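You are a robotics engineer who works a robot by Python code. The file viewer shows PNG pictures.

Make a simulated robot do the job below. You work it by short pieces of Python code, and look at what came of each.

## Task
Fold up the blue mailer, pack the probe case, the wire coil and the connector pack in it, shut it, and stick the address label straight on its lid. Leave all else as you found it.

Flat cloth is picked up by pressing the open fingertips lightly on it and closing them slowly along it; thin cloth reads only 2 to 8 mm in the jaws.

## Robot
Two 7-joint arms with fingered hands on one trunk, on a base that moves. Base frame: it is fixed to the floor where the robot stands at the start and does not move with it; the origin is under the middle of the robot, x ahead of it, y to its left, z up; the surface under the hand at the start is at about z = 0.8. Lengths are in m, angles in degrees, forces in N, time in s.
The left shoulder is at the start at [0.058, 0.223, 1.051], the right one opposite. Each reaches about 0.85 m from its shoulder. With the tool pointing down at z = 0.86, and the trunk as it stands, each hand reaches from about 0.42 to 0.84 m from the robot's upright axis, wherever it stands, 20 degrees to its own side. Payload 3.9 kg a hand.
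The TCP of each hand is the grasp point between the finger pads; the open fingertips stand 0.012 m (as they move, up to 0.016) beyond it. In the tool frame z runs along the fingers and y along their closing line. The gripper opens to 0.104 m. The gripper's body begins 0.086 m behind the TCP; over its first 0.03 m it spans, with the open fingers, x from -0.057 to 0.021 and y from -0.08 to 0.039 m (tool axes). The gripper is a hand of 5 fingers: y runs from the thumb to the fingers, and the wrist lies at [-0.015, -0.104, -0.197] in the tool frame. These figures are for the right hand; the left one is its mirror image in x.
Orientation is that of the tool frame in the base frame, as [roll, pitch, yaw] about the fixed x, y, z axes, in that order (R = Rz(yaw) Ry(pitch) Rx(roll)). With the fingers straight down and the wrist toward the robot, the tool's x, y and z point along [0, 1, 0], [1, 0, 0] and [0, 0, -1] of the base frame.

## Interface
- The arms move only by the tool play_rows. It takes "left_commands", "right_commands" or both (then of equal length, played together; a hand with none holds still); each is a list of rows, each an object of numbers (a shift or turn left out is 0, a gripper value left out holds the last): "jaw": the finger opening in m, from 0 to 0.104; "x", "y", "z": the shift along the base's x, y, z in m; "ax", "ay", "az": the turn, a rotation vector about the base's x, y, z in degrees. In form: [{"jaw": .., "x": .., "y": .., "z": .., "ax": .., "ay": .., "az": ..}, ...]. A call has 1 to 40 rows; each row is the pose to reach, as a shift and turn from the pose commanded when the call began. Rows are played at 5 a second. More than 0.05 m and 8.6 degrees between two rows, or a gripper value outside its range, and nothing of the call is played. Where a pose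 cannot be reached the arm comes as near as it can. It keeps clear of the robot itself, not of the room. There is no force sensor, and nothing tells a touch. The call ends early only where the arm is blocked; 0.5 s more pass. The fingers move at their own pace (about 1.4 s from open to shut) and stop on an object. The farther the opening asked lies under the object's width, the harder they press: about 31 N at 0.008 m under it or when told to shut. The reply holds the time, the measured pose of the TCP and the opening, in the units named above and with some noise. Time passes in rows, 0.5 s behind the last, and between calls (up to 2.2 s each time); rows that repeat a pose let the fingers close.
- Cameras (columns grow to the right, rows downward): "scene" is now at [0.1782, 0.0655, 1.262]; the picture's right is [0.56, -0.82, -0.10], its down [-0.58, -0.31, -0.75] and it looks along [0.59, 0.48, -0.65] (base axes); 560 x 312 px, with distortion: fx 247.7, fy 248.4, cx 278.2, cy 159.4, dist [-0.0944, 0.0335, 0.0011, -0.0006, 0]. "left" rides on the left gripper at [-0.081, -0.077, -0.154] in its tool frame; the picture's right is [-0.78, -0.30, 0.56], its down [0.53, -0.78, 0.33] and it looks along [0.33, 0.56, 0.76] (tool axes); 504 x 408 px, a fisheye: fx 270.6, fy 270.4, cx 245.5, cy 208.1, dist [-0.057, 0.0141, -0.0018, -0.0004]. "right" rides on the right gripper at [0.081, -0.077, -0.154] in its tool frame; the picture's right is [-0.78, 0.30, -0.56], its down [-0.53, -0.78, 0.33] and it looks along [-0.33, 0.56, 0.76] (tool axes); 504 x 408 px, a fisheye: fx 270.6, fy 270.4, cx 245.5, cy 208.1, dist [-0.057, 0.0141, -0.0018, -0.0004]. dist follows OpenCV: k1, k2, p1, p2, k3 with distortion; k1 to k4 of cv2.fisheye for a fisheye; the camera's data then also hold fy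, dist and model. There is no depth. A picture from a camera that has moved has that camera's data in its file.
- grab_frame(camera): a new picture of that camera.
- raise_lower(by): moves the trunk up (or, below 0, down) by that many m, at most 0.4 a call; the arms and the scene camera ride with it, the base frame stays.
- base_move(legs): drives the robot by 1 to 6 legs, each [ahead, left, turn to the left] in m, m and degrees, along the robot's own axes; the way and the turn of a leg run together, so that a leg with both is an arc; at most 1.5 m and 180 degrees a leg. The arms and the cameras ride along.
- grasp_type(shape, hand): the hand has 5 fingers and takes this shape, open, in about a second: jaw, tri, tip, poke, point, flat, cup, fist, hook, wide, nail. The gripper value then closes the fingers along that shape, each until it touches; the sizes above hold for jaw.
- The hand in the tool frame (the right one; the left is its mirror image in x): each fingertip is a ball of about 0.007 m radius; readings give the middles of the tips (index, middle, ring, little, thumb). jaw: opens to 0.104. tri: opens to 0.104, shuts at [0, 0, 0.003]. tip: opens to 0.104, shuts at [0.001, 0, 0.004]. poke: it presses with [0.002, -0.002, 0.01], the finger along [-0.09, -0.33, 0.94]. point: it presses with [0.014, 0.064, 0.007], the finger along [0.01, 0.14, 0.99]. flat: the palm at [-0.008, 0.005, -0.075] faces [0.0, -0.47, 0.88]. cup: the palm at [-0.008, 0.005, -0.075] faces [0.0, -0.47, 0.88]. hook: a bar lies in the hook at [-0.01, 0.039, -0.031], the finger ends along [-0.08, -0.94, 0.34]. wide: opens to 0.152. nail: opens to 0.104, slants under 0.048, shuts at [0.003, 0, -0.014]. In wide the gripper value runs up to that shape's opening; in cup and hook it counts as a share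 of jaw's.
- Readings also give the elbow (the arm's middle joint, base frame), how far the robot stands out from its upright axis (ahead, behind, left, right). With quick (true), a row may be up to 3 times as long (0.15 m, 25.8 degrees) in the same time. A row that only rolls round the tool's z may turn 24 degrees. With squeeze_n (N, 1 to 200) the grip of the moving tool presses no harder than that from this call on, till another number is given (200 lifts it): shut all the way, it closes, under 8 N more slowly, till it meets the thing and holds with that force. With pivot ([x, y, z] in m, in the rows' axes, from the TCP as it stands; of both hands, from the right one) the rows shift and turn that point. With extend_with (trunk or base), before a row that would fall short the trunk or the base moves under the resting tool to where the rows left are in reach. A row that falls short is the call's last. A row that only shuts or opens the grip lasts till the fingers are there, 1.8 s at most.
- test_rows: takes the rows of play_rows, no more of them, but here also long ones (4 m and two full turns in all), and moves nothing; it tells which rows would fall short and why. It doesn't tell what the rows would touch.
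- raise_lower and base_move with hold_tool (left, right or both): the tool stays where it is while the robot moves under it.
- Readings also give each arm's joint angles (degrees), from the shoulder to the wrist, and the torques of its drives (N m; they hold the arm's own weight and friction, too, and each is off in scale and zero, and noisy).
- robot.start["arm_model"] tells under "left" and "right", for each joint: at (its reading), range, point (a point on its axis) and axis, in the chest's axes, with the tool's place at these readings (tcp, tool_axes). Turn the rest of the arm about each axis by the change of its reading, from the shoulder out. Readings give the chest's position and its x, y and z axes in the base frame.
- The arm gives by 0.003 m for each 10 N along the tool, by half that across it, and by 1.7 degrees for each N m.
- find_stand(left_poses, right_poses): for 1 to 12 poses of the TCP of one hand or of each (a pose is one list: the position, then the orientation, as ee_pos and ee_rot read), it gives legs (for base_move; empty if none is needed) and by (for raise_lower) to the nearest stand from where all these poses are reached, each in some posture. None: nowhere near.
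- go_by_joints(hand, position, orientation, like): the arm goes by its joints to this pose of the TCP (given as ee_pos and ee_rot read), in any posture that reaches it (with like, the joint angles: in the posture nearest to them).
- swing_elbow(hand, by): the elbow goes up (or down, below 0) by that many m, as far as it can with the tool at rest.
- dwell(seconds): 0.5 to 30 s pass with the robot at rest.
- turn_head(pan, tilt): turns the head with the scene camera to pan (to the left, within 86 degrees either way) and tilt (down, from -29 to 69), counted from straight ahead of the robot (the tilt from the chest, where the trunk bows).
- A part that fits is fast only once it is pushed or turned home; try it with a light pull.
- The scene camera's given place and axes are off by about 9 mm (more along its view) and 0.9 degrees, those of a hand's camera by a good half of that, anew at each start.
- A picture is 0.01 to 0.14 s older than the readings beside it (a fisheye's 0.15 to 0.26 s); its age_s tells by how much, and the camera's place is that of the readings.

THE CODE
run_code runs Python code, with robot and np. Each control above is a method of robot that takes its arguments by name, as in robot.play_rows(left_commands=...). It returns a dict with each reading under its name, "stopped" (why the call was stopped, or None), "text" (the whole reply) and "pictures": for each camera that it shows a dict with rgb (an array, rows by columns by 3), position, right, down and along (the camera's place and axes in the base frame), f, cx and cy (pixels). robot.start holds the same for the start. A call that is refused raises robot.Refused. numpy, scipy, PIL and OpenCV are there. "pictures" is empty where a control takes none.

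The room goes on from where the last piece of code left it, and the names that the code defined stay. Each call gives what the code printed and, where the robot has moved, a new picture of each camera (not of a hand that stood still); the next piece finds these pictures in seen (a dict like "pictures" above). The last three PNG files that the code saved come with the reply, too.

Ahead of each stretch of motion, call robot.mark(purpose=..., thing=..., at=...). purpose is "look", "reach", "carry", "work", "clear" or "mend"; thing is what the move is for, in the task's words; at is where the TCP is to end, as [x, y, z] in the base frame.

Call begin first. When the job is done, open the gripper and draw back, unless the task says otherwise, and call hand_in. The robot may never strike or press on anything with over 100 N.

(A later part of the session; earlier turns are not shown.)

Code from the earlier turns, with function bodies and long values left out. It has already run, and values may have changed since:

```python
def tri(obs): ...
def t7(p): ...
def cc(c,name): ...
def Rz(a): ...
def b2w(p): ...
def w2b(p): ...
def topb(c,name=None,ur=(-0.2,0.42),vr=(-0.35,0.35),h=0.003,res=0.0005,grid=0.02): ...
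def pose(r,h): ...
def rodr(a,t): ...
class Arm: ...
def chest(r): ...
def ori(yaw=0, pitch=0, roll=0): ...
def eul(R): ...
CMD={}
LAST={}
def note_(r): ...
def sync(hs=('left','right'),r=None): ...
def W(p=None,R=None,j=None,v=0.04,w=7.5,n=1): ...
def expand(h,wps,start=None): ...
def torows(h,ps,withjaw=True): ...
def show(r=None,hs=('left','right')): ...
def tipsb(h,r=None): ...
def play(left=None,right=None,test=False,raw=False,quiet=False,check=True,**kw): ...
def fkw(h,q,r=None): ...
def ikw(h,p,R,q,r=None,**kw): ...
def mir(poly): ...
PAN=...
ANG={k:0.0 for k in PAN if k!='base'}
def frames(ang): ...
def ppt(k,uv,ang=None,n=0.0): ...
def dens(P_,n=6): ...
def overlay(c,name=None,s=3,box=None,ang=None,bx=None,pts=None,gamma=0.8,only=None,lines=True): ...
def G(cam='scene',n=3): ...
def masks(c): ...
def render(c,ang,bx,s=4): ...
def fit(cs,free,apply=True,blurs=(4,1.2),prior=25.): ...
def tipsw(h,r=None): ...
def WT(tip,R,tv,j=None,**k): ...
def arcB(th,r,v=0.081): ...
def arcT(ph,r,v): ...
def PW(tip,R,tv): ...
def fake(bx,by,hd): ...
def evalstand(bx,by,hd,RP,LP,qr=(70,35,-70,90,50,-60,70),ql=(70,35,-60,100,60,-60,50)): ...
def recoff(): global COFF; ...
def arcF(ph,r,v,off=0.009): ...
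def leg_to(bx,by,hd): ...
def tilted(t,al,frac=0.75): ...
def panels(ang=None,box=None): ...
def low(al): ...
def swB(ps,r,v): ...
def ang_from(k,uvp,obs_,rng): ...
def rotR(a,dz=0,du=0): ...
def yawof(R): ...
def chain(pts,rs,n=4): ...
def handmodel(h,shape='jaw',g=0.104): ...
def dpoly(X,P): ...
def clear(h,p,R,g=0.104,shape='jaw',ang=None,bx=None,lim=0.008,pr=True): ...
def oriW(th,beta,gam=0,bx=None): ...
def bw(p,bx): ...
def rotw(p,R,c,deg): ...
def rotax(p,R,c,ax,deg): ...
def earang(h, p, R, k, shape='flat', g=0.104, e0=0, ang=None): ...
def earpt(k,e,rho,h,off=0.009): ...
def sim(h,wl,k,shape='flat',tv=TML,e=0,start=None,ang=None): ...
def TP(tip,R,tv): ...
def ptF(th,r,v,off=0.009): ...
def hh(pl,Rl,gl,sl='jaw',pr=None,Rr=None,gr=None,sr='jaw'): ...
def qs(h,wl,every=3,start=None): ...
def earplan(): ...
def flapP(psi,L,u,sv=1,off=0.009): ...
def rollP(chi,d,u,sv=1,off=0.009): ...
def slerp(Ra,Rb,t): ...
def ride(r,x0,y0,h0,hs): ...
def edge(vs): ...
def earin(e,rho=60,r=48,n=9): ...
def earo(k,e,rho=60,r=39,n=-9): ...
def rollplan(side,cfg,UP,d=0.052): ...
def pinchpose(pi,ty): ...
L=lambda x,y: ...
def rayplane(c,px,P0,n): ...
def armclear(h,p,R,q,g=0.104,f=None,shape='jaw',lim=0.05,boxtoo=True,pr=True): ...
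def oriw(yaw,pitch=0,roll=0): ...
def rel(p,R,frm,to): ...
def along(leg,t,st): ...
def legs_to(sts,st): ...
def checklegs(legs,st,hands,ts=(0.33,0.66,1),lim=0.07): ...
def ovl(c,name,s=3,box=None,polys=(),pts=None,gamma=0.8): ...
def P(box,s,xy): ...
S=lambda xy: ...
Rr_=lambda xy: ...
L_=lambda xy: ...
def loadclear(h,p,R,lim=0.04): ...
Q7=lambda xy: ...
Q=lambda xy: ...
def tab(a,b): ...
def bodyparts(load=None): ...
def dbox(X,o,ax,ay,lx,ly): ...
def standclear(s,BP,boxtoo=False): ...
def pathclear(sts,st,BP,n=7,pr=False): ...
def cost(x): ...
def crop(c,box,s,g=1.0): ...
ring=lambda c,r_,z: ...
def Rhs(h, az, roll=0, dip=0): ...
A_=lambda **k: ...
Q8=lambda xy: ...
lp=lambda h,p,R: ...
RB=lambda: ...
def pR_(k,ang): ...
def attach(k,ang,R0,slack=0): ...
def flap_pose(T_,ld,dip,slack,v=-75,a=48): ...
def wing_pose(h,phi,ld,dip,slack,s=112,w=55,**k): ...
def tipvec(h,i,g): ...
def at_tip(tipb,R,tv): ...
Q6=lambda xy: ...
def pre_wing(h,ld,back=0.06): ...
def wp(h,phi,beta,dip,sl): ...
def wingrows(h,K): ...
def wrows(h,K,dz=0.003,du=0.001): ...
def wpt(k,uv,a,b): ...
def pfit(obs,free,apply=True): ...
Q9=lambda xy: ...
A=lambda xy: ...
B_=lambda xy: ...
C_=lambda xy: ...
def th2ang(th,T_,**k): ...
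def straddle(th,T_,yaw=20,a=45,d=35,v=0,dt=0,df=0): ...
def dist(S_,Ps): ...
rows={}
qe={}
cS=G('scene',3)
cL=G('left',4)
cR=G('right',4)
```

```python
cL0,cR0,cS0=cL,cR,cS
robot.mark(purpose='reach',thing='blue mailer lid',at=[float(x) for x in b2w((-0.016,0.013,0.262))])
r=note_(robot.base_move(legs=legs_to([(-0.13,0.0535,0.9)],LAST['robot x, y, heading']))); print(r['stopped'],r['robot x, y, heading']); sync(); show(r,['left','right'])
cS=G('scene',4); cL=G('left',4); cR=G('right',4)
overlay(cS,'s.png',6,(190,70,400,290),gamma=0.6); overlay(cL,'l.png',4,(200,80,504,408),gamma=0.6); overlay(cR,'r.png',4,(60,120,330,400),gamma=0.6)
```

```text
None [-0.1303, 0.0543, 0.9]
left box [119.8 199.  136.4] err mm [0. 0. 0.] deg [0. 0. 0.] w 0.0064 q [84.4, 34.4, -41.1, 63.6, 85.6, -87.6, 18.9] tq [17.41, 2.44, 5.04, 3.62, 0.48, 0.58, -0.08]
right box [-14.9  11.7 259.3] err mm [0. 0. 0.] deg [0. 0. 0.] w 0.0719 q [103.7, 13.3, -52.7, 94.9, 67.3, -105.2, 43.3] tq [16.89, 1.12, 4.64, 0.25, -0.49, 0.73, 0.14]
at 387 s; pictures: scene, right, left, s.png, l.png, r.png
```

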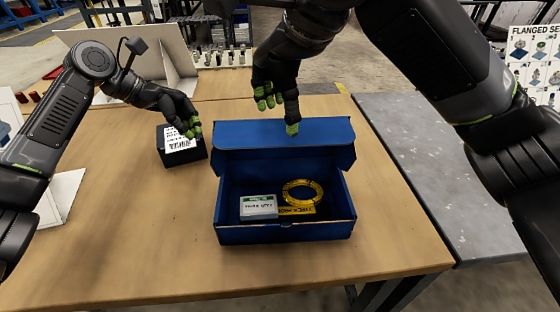

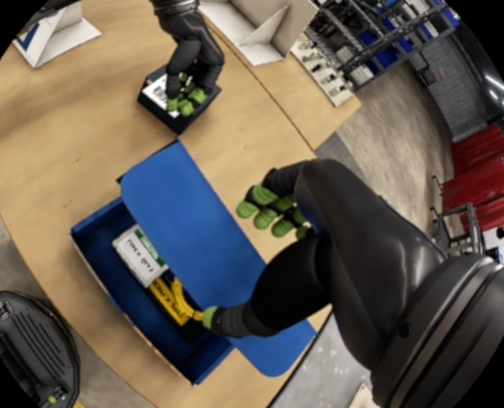

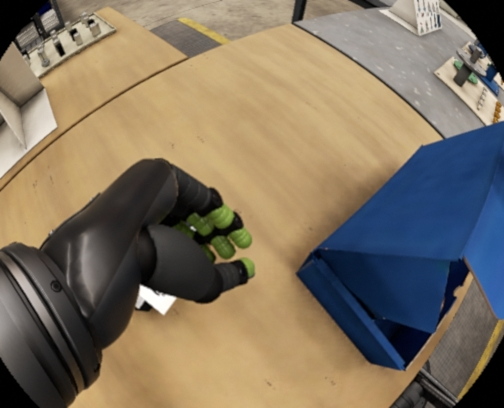

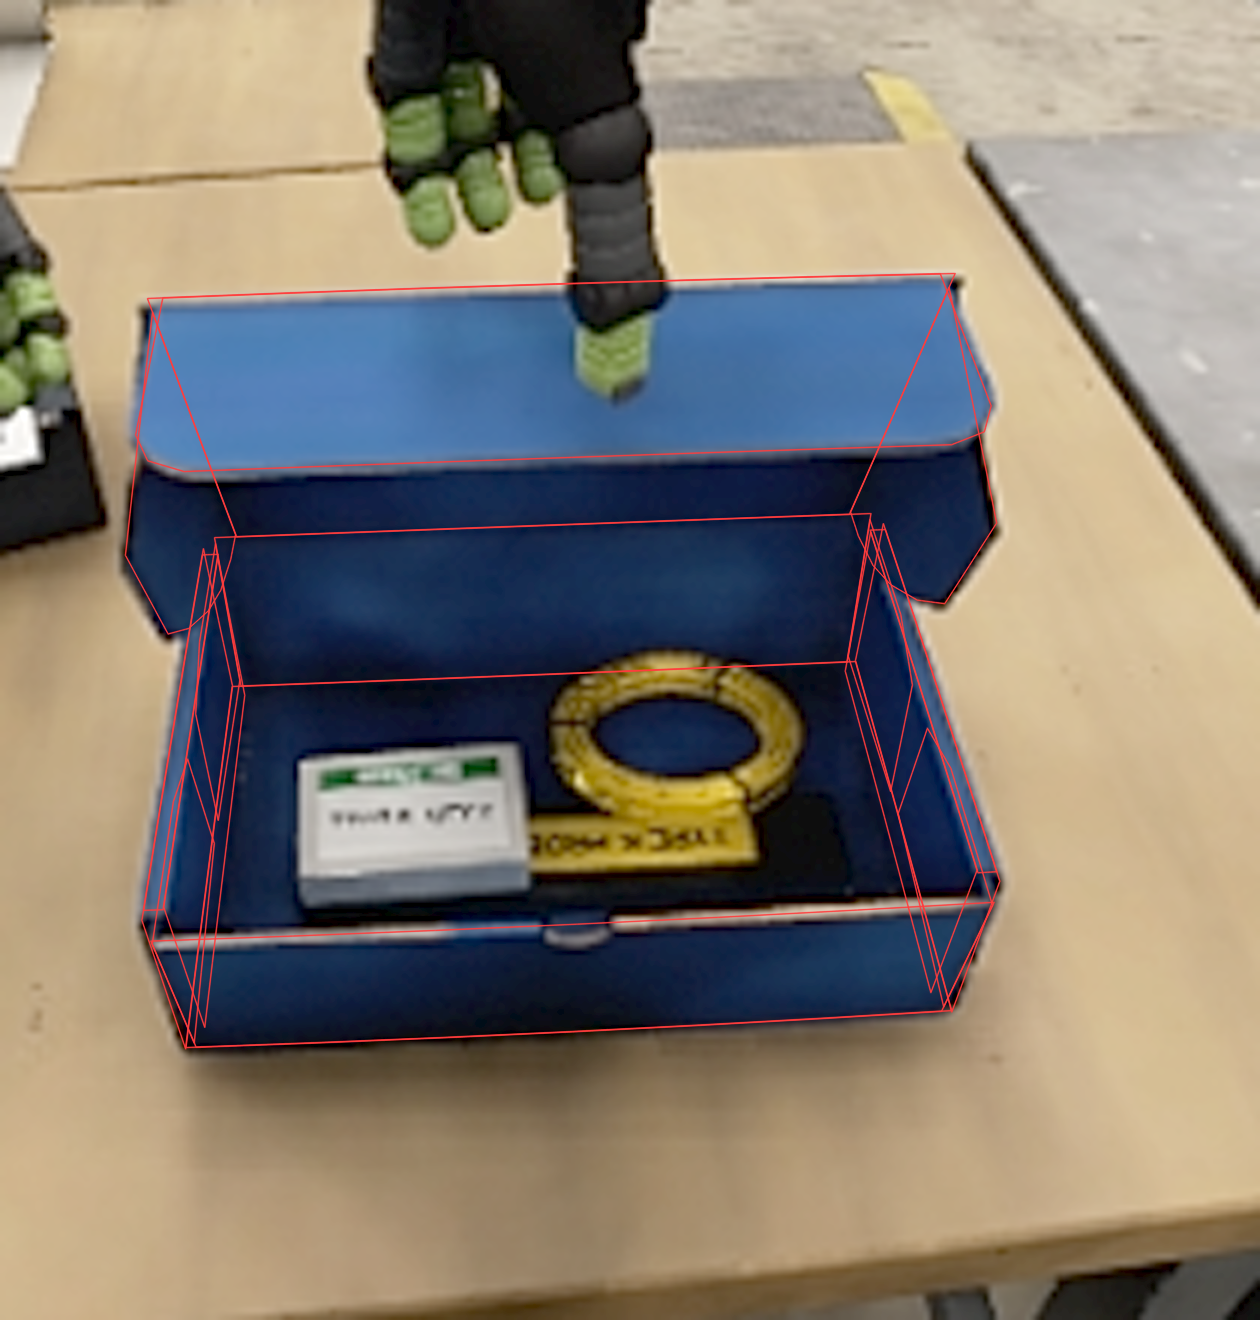

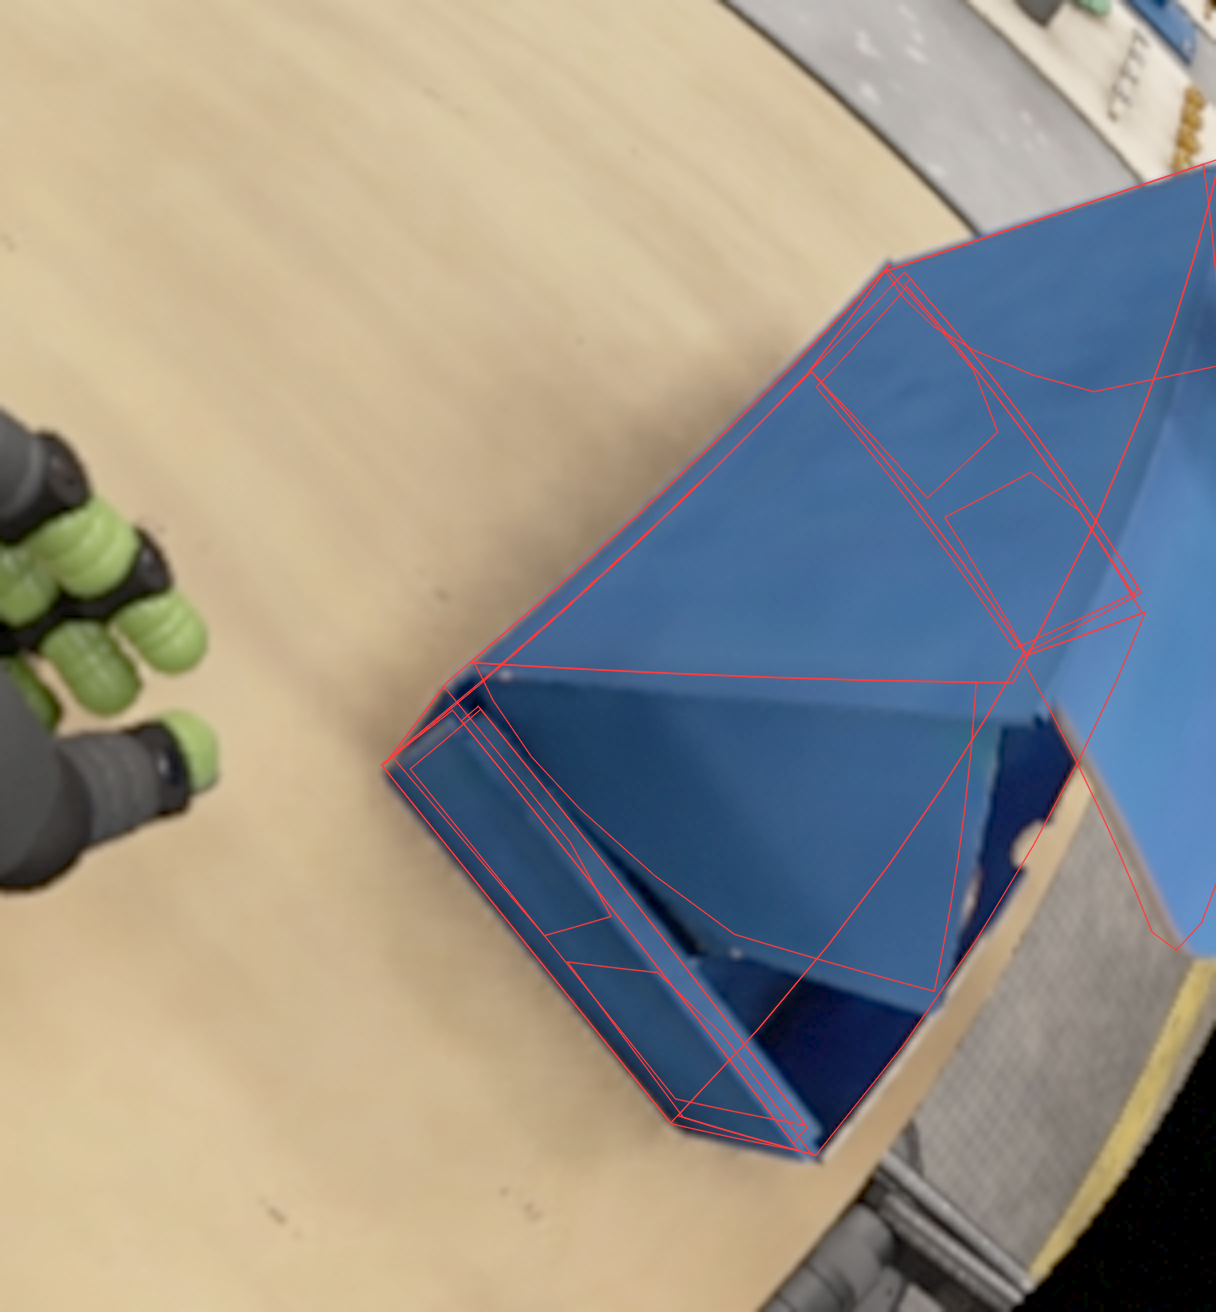

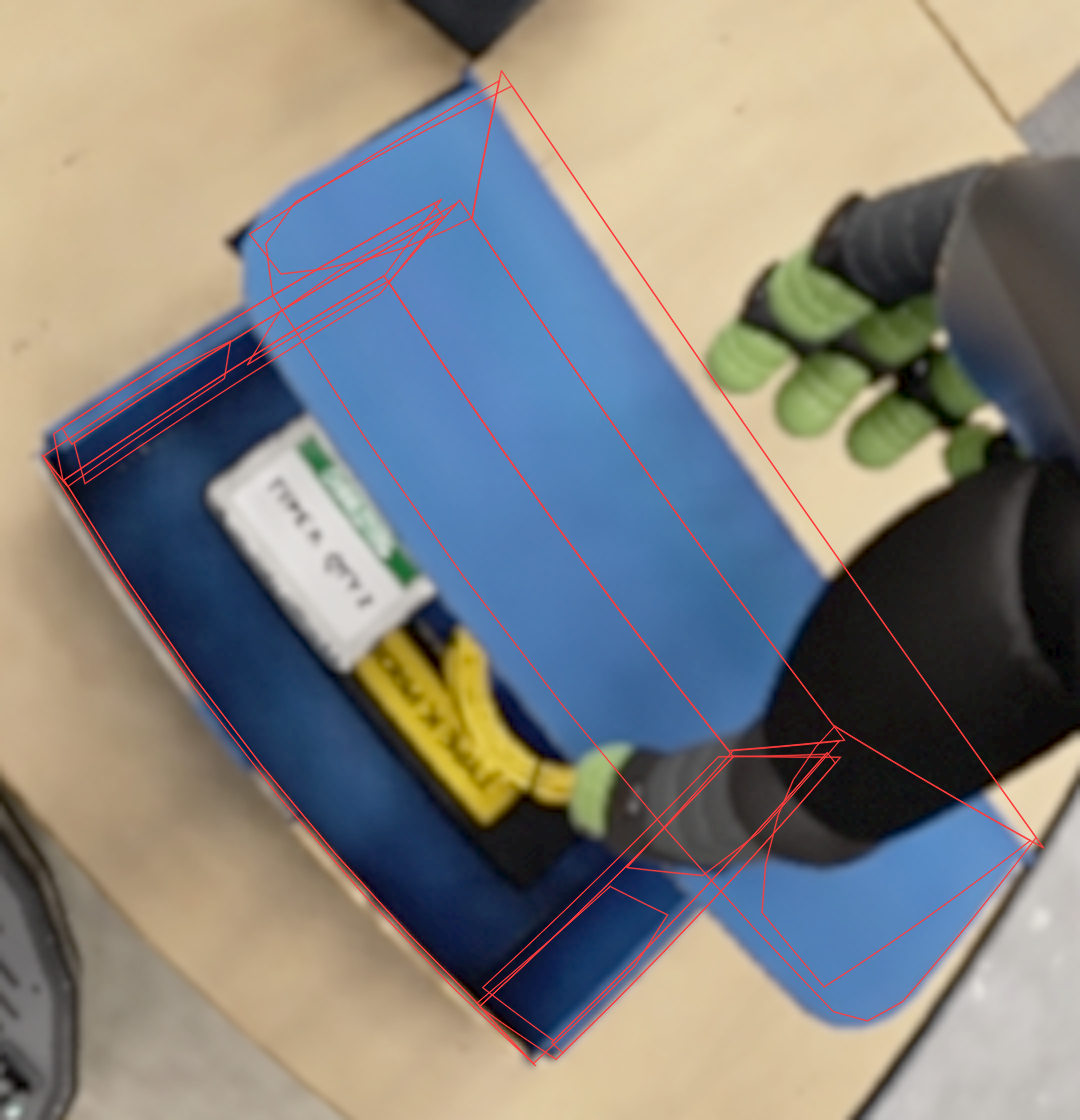

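```python
bL=(200,80,504,408); bR=(60,120,330,400); bS=(190,70,400,290); bL0=(230,50,504,330); bR0=(110,100,330,330)
pts={'lidL':[(cL,P(bL,4,(1040,718))),(cR,P(bR,4,(470,70))),(cS,P(bS,6,(141,309))),(cL0,P(bL0,5,(645,398))),(cR0,P(bR0,5,(672,70)))],
'wtipL':[(cL,P(bL,4,(935,1015))),(cR,P(bR,4,(228,243))),(cS,P(bS,6,(124,570))),(cL0,P(bL0,5,(690,937))),(cR0,P(bR0,5,(390,240)))],
'lidR':[(cS,P(bS,6,(961,281))),(cL0,P(bL0,5,(1125,65))),(cR,P(bR,4,(1030,855)))],
'FtopL':[(cL,P(bL,4,(820,1160))),(cR,P(bR,4,(45,458))),(cS,P(bS,6,(152,943))),(cL0,P(bL0,5,(665,1303))),(cR0,P(bR0,5,(90,505)))],
'FtopR':[(cR,P(bR,4,(533,1062))),(cS,P(bS,6,(996,903)))],
'BtopL':[(cL,P(bL,4,(443,692))),(cL0,P(bL0,5,(130,657)))]}
for k,o in pts.items():
    t=tri(o) if True else None
    print(k,t if not isinstance(t,np.ndarray) else (w2b(t)*1000).round(1))
```

```text
lidL (array([0.4407, 0.1826, 1.0259]), [0.0013120791831432105, 0.001212035646121253, 0.0011687446597502314, 0.000510757682540038, 0.0010425672166703276])
wtipL (array([0.3899, 0.1868, 0.9703]), [0.0004167867995325913, 0.0004297112313467683, 0.0012899318660211255, 0.0005982529326096376, 0.00022309320173273276])
lidR (array([ 0.4591, -0.0563,  1.0232]), [0.0013265296524793344, 0.000412746397678537, 0.0012224222065200202])
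FtopL (array([0.3265, 0.1823, 0.8783]), [0.0008771125666300592, 0.0018578647232970623, 0.0004026760723394322, 0.0009118190292829248, 0.0006102991448976307])
FtopR (array([ 0.3438, -0.0724,  0.8757]), [0.0008434808370304677, 0.0008434808370303858])
BtopL (array([0.5044, 0.1931, 0.873 ]), [0.0003403804024114297, 0.00034038040241145436])
at 387 s; pictures: none, as the robot has not moved
```

```python
uvs={'lidL':('lid',(317,119)),'wtipL':('wL',(288,188)),'lidR':('lid',(317,-119)),'FtopL':('F',(-159,127.5)),'FtopR':('F',(-159,-127.5)),'BtopL':('B',(160,127.5))}
print(PAN['B'])
obs=[(c,px,uvs[k][0],uvs[k][1]) for k,o in pts.items() for c,px in o]
obs+=[(cL,P(bL,4,(383,766)),'base',(82,131)),(cL,P(bL,4,(672,1128)),'base',(-82,131)),(cL0,P(bL0,5,(112,825)),'base',(82,131)),(cL0,P(bL0,5,(505,1308)),'base',(-82,131)),(cS,P(bS,6,(186,1049)),'base',(-82,131)),(cS,P(bS,6,(952,1012)),'base',(-82,-131))]
obs+=[(cS,P(bS,6,(560,463)),'T',((389.5,100),(389.5,-100))),(cR,P(bR,4,(430,590)),'T',((389.5,100),(389.5,-100))),(cL0,P(bL0,5,(1215,585)),'T',((389.5,100),(389.5,-100)))]
pfit(obs,['x','y','yaw','lid','B','F','wL','T'])
for k,o in pts.items(): print(k,(w2b(tri(o)[0])*1000).round(1),(ppt(*uvs[k])*1000).round(1))
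print('theta',180-ANG['B']-ANG['lid'])
overlay(cS,'s.png',6,bS,gamma=0.6); overlay(cL,'l.png',4,bL,gamma=0.6); overlay(cR,'r.png',4,bR,gamma=0.6)
```

```text
('base', (82.5, 0), (0, -1), [(82, -127.5), (82, 127.5), (160, 127.5), (160, -127.5)])
pfit {'lid': 25.8, 'B': 86.9, 'F': 84.8, 'wL': 82.7, 'T': 69.2} [0.4236 0.0613 0.8   ] 3.84 res [-2.8, 1.3, 1.3, 2.6, 0.1, 0.9, -2.7, 0.7, 0.4, 2.1, 0.3, 0.2, -0.2, 0.1, -0.8, 0.7, 0.7, 0.1, -0.7, 0.2, -0.7, 0.9, 0.7, 0.5, -0.0, 1.3, -0.5, -0.4, -1.5, -0.1, -0.3, 0.4, -0.0, -0.5, 0.2, -0.1, 0.7, 0.7, -0.4, -0.2, 2.6, 1.4, 0.8, 0.2, 0.0, 1.6, 0.3, -0.4, -0.6, -1.3, -0.1, -1.0, -0.2, 0.6, -0.1, -0.2, -0.3, 2.2, 1.4]
lidL [ 25.2 119.9 225.9] [ 26.1 119.  223.4]
wtipL [-25.2 127.5 170.3] [-25.9 127.8 170.2]
lidR [  27.6 -119.7  223.2] [  26.1 -119.   223.4]
FtopL [-88.8 127.2  78.3] [-89.  127.5  77.9]
FtopR [ -88.5 -128.    75.7] [ -89.  -127.5   77.9]
BtopL [ 89.4 126.1  73. ] [ 86.7 127.5  78.6]
theta 67.28464852017011
at 387 s; pictures: s.png, l.png, r.png
```

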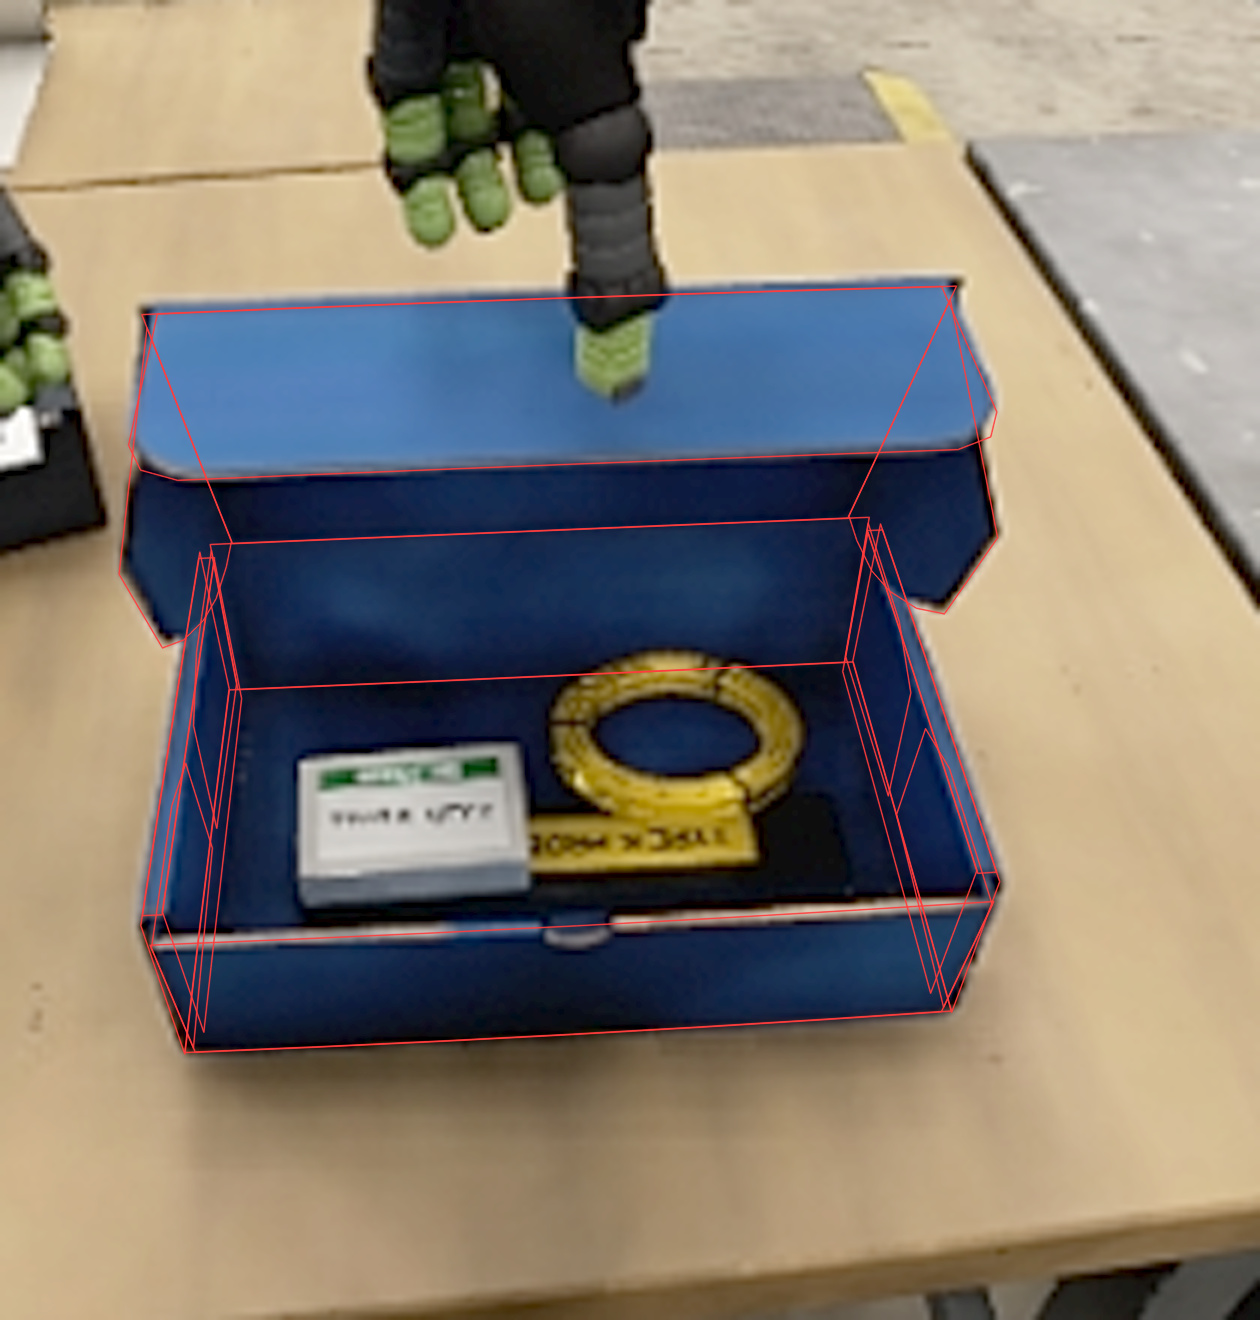

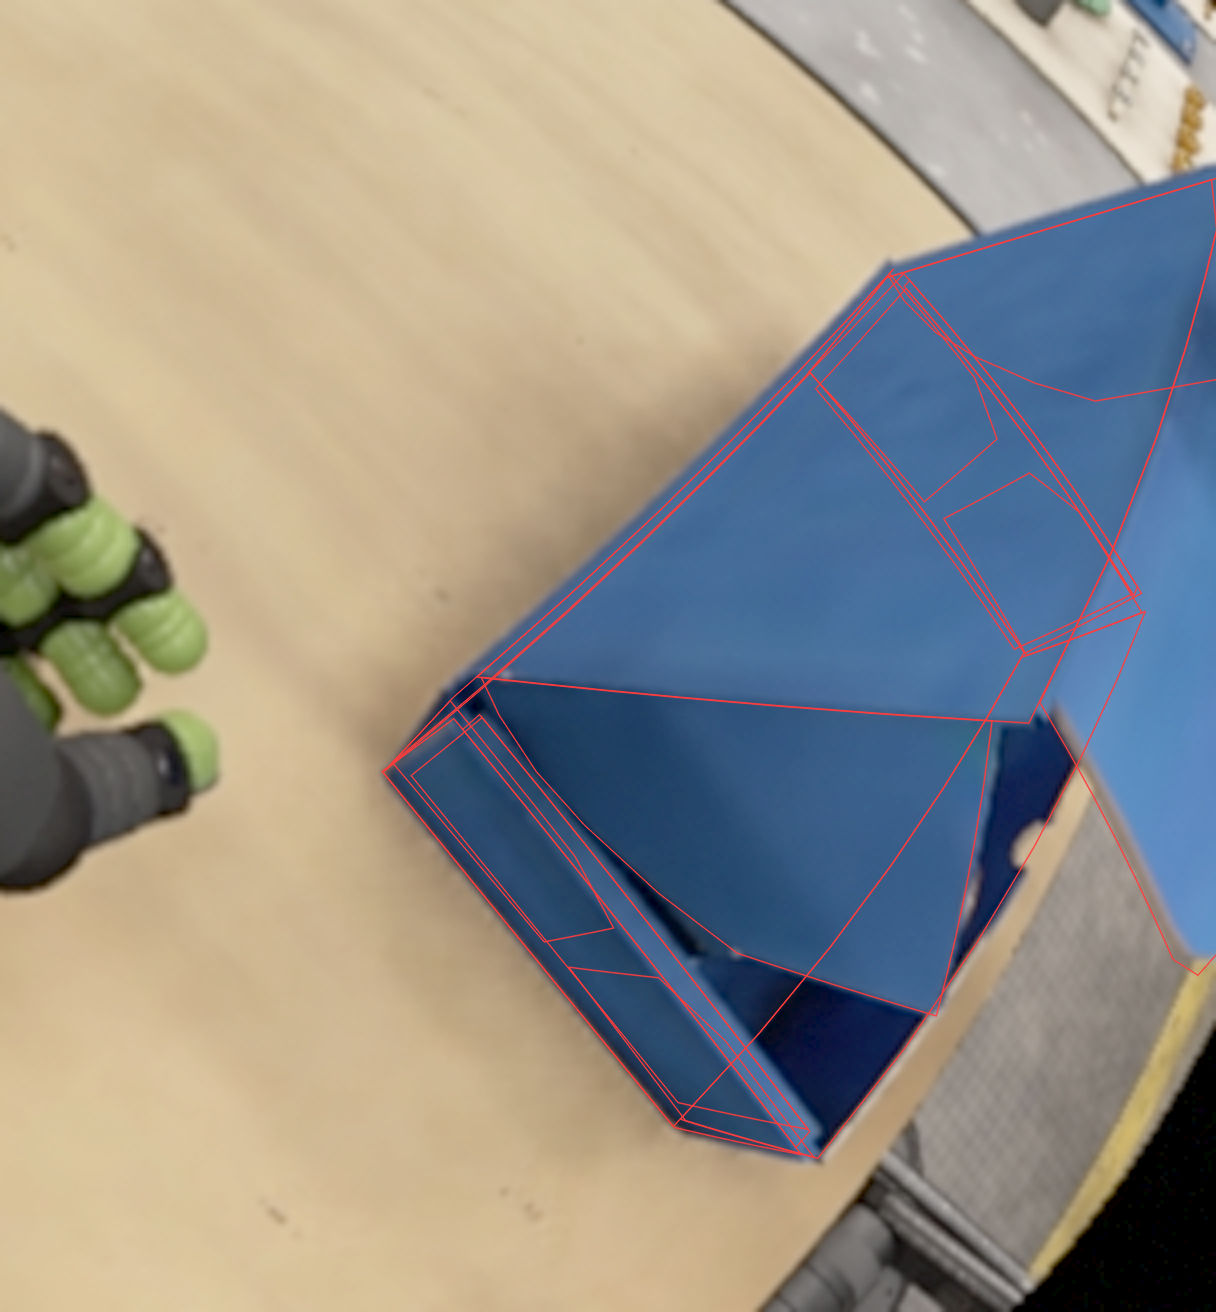

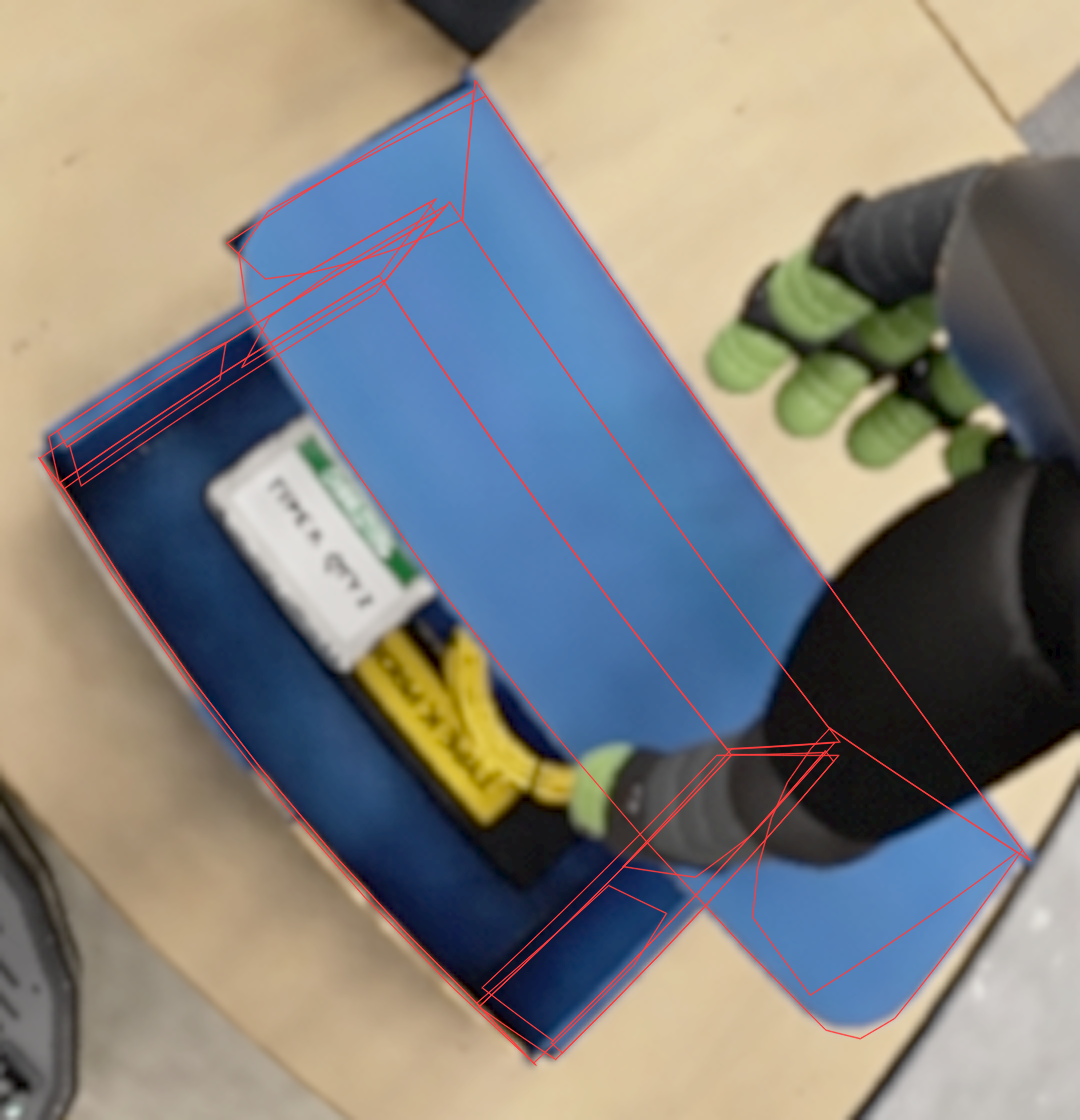

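```python
Rb=ori(-20,-12,-35); tv=tipvec('left',4,0.006)
wlL=[W(at_tip(tb,Rb,tv),Rb,0.006,v=v) for tb,v in [((0.122,0.14,0.122),0.03),((0.118,0.085,0.09),0.025),((0.106,0.042,0.071),0.018),((0.0965,0.035,0.069),0.006)]]
q=np.array(LAST['left_joint angles'])
for i,(p,R,j) in enumerate(expand('left',wlL)):
    print(i,(w2b(p)*1000).round(),end=' '); q=armclear('left',p,R,q,j,lim=0.03)
ks=[(67,69,0.012),(60,69,0),(52,70,0),(44,74,0)]
wlR=[]
p,R,g,ang,pit=straddle(67,69,yaw=25)
wlR=[W(p+RB()@np.array([-0.004,0,0.03]),slerp(CMD['right'][1],R,0.8),0.074,v=0.015,w=4),W(p+RB()@np.array([0.001,0,0.004]),R,g+0.004,v=0.01,w=4)]
q=np.array(LAST['right_joint angles'])
for i,(p,R,j) in enumerate(expand('right',wlR)):
    print(i,(w2b(p)*1000).round(),round(j,3),end=' '); q=armclear('right',p,R,q,j,lim=0.02)
```

```text
0 [126. 177. 131.] left [ 92.  37. -61.  62.  99. -77.  20.] e0.000 elbow [0.23 0.47 1.02] {}
1 [129. 157. 126.] left [ 92.  35. -61.  63.  98. -76.  21.] e0.000 elbow [0.23 0.46 1.02] {'little': ('label', 0.03)}
2 [133. 137. 121.] left [ 91.  33. -61.  62.  96. -74.  23.] e0.000 elbow [0.24 0.45 1.01] {}
3 [131. 119. 111.] left [ 90.  32. -62.  63.  95. -73.  25.] e0.000 elbow [0.24 0.44 1.01] {}
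4 [130. 101. 100.] left [ 89.  30. -62.  64.  93. -71.  26.] e0.000 elbow [0.25 0.43 1.  ] {}
5 [129.  82.  89.] left [ 88.  29. -62.  65.  91. -70.  28.] e0.000 elbow [0.25 0.42 0.99] {'thumb': ('B', 0.026)}
6 [125.  68.  83.] left [ 88.  28. -63.  66.  90. -69.  30.] e0.000 elbow [0.25 0.42 0.99] {'thumb': ('lid', 0.021)}
7 [121.  54.  77.] left [ 87.  27. -63.  67.  89. -68.  32.] e0.000 elbow [0.25 0.41 0.99] {'thumb': ('B', 0.016)}
8 [117.  39.  70.] left [ 86.  26. -64.  68.  88. -66.  34.] e0.000 elbow [0.25 0.41 0.98] {'thumb': ('B', 0.011)}
9 [112.  36.  69.] left [ 86.  26. -64.  69.  88. -66.  35.] e0.000 elbow [0.25 0.41 0.98] {'index': ('B', 0.026), 'middle': ('B', 0.029), 'thumb': ('lid', 0.007)}
10 [107.  32.  68.] left [ 86.  26. -65.  71.  87. -66.  36.] e0.000 elbow [0.25 0.41 0.98] {'index': ('B', 0.021), 'middle': ('B', 0.024), 'ring': ('B', 0.029), 'thumb': ('B', 0.002)}
0 [ -9.  12. 256.] 0.072 right [126.  19. -84.  88.  93. -83.  44.] e0.000 elbow [ 0.25 -0.25  1.18] {'index': ('T', 0.018), 'middle': ('lid', 0.018)}
1 [ -3.  13. 253.] 0.073 right [127.  17. -86.  83.  96. -84.  41.] e0.000 elbow [ 0.26 -0.24  1.18] {'index': ('lid', 0.013), 'middle': ('T', 0.016)}
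2 [  2.  15. 250.] 0.073 right [126.  14. -86.  78.  97. -87.  38.] e0.000 elbow [ 0.26 -0.23  1.18] {'index': ('T', 0.011), 'middle': ('lid', 0.015)}
3 [  7.  16. 248.] 0.074 right [124.  12. -85.  73.  98. -90.  35.] e0.000 elbow [ 0.26 -0.21  1.18] {'index': ('T', 0.011), 'middle': ('T', 0.017)}
4 [ 12.  17. 245.] 0.074 right [123.   9. -84.  67.  98. -93.  32.] e0.000 elbow [ 0.27 -0.19  1.17] {'index': ('lid', 0.013), 'middle': ('lid', 0.019)}
5 [ 14.  17. 236.] 0.074 right [122.   8. -85.  66.  98. -94.  32.] e0.000 elbow [ 0.27 -0.19  1.17] {'index': ('lid', 0.01), 'middle': ('lid', 0.016)}
6 [ 16.  17. 227.] 0.074 right [121.   7. -85.  64.  98. -95.  31.] e0.000 elbow [ 0.27 -0.19  1.16] {'index': ('lid', 0.007), 'middle': ('lid', 0.013), 'thumb': ('T', 0.015)}
7 [ 17.  17. 219.] 0.073 right [120.   6. -85.  63.  98. -95.  30.] e0.000 elbow [ 0.28 -0.18  1.16] {'index': ('lid', 0.005), 'middle': ('lid', 0.01), 'ring': ('lid', 0.02), 'thumb': ('T', 0.007)}
at 387 s; pictures: none, as the robot has not moved
```

```python
def sw(th,T_,dz=0.002,v=0.012,w=5,**k):
    p,R,g,ang,pit=straddle(th,T_,yaw=25,**k); return W(p+[0,0,dz],R,g,v=v,w=w)
wlR2=wlR+[sw(60,73,v=0.009),sw(52,76,v=0.009),sw(45,79,v=0.009)]
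eL,eR=expand('left',wlL),expand('right',wlR2)
print(len(eL),len(eR),[round(e[2],3) for e in eR])
print([hh(*eL[min(i,len(eL)-1)],'jaw',*eR[i]) for i in range(len(eR))])
robot.mark(purpose='work',thing='blue mailer lid (shut it)',at=[float(x) for x in eR[-1][0]])
r=play(left=wlL,right=wlR2)
cS=G('scene',4); cL=G('left',4); cR=G('right',4)
ANG0=dict(ANG); ANG.update(th2ang(45,79))
overlay(cS,'s.png',6,bS,gamma=0.6); overlay(cL,'l.png',2.5,None,gamma=0.6); overlay(cR,'r.png',2.5,None,gamma=0.6)
```

```text
11 17 [0.072, 0.073, 0.073, 0.074, 0.074, np.float64(0.074), np.float64(0.074), np.float64(0.073), np.float64(0.072), np.float64(0.071), np.float64(0.069), np.float64(0.069), np.float64(0.069), np.float64(0.069), np.float64(0.069), np.float64(0.068), np.float64(0.068)]
[0.158, 0.136, 0.114, 0.091, 0.069, 0.05, 0.034, 0.018, 0.008, 0.009, 0.01, 0.017, 0.024, 0.031, 0.038, 0.044, 0.051]
rows 17 t 391.5
left box [108.2  31.4  69.3] err mm [ 0.8 -0.8  1. ] deg [ 0.1 -0.3 -0.1] w 0.0051 q [77.3, 21.3, -47.4, 72.0, 73.5, -75.0, 34.5] tq [18.6, 0.12, 5.23, 3.35, 0.22, 0.73, -0.08]
right box [-28.6  15.2 176.4] err mm [-0.4 -2.6  0.2] deg [-0.2 -0.1 -0.2] w 0.0684 q [103.4, 22.4, -70.0, 108.0, 67.4, -88.9, 54.4] tq [14.96, -0.23, 5.13, -0.78, -0.58, 0.57, 0.07]
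at 392 s; pictures: scene, right, left, s.png, l.png, r.png
```

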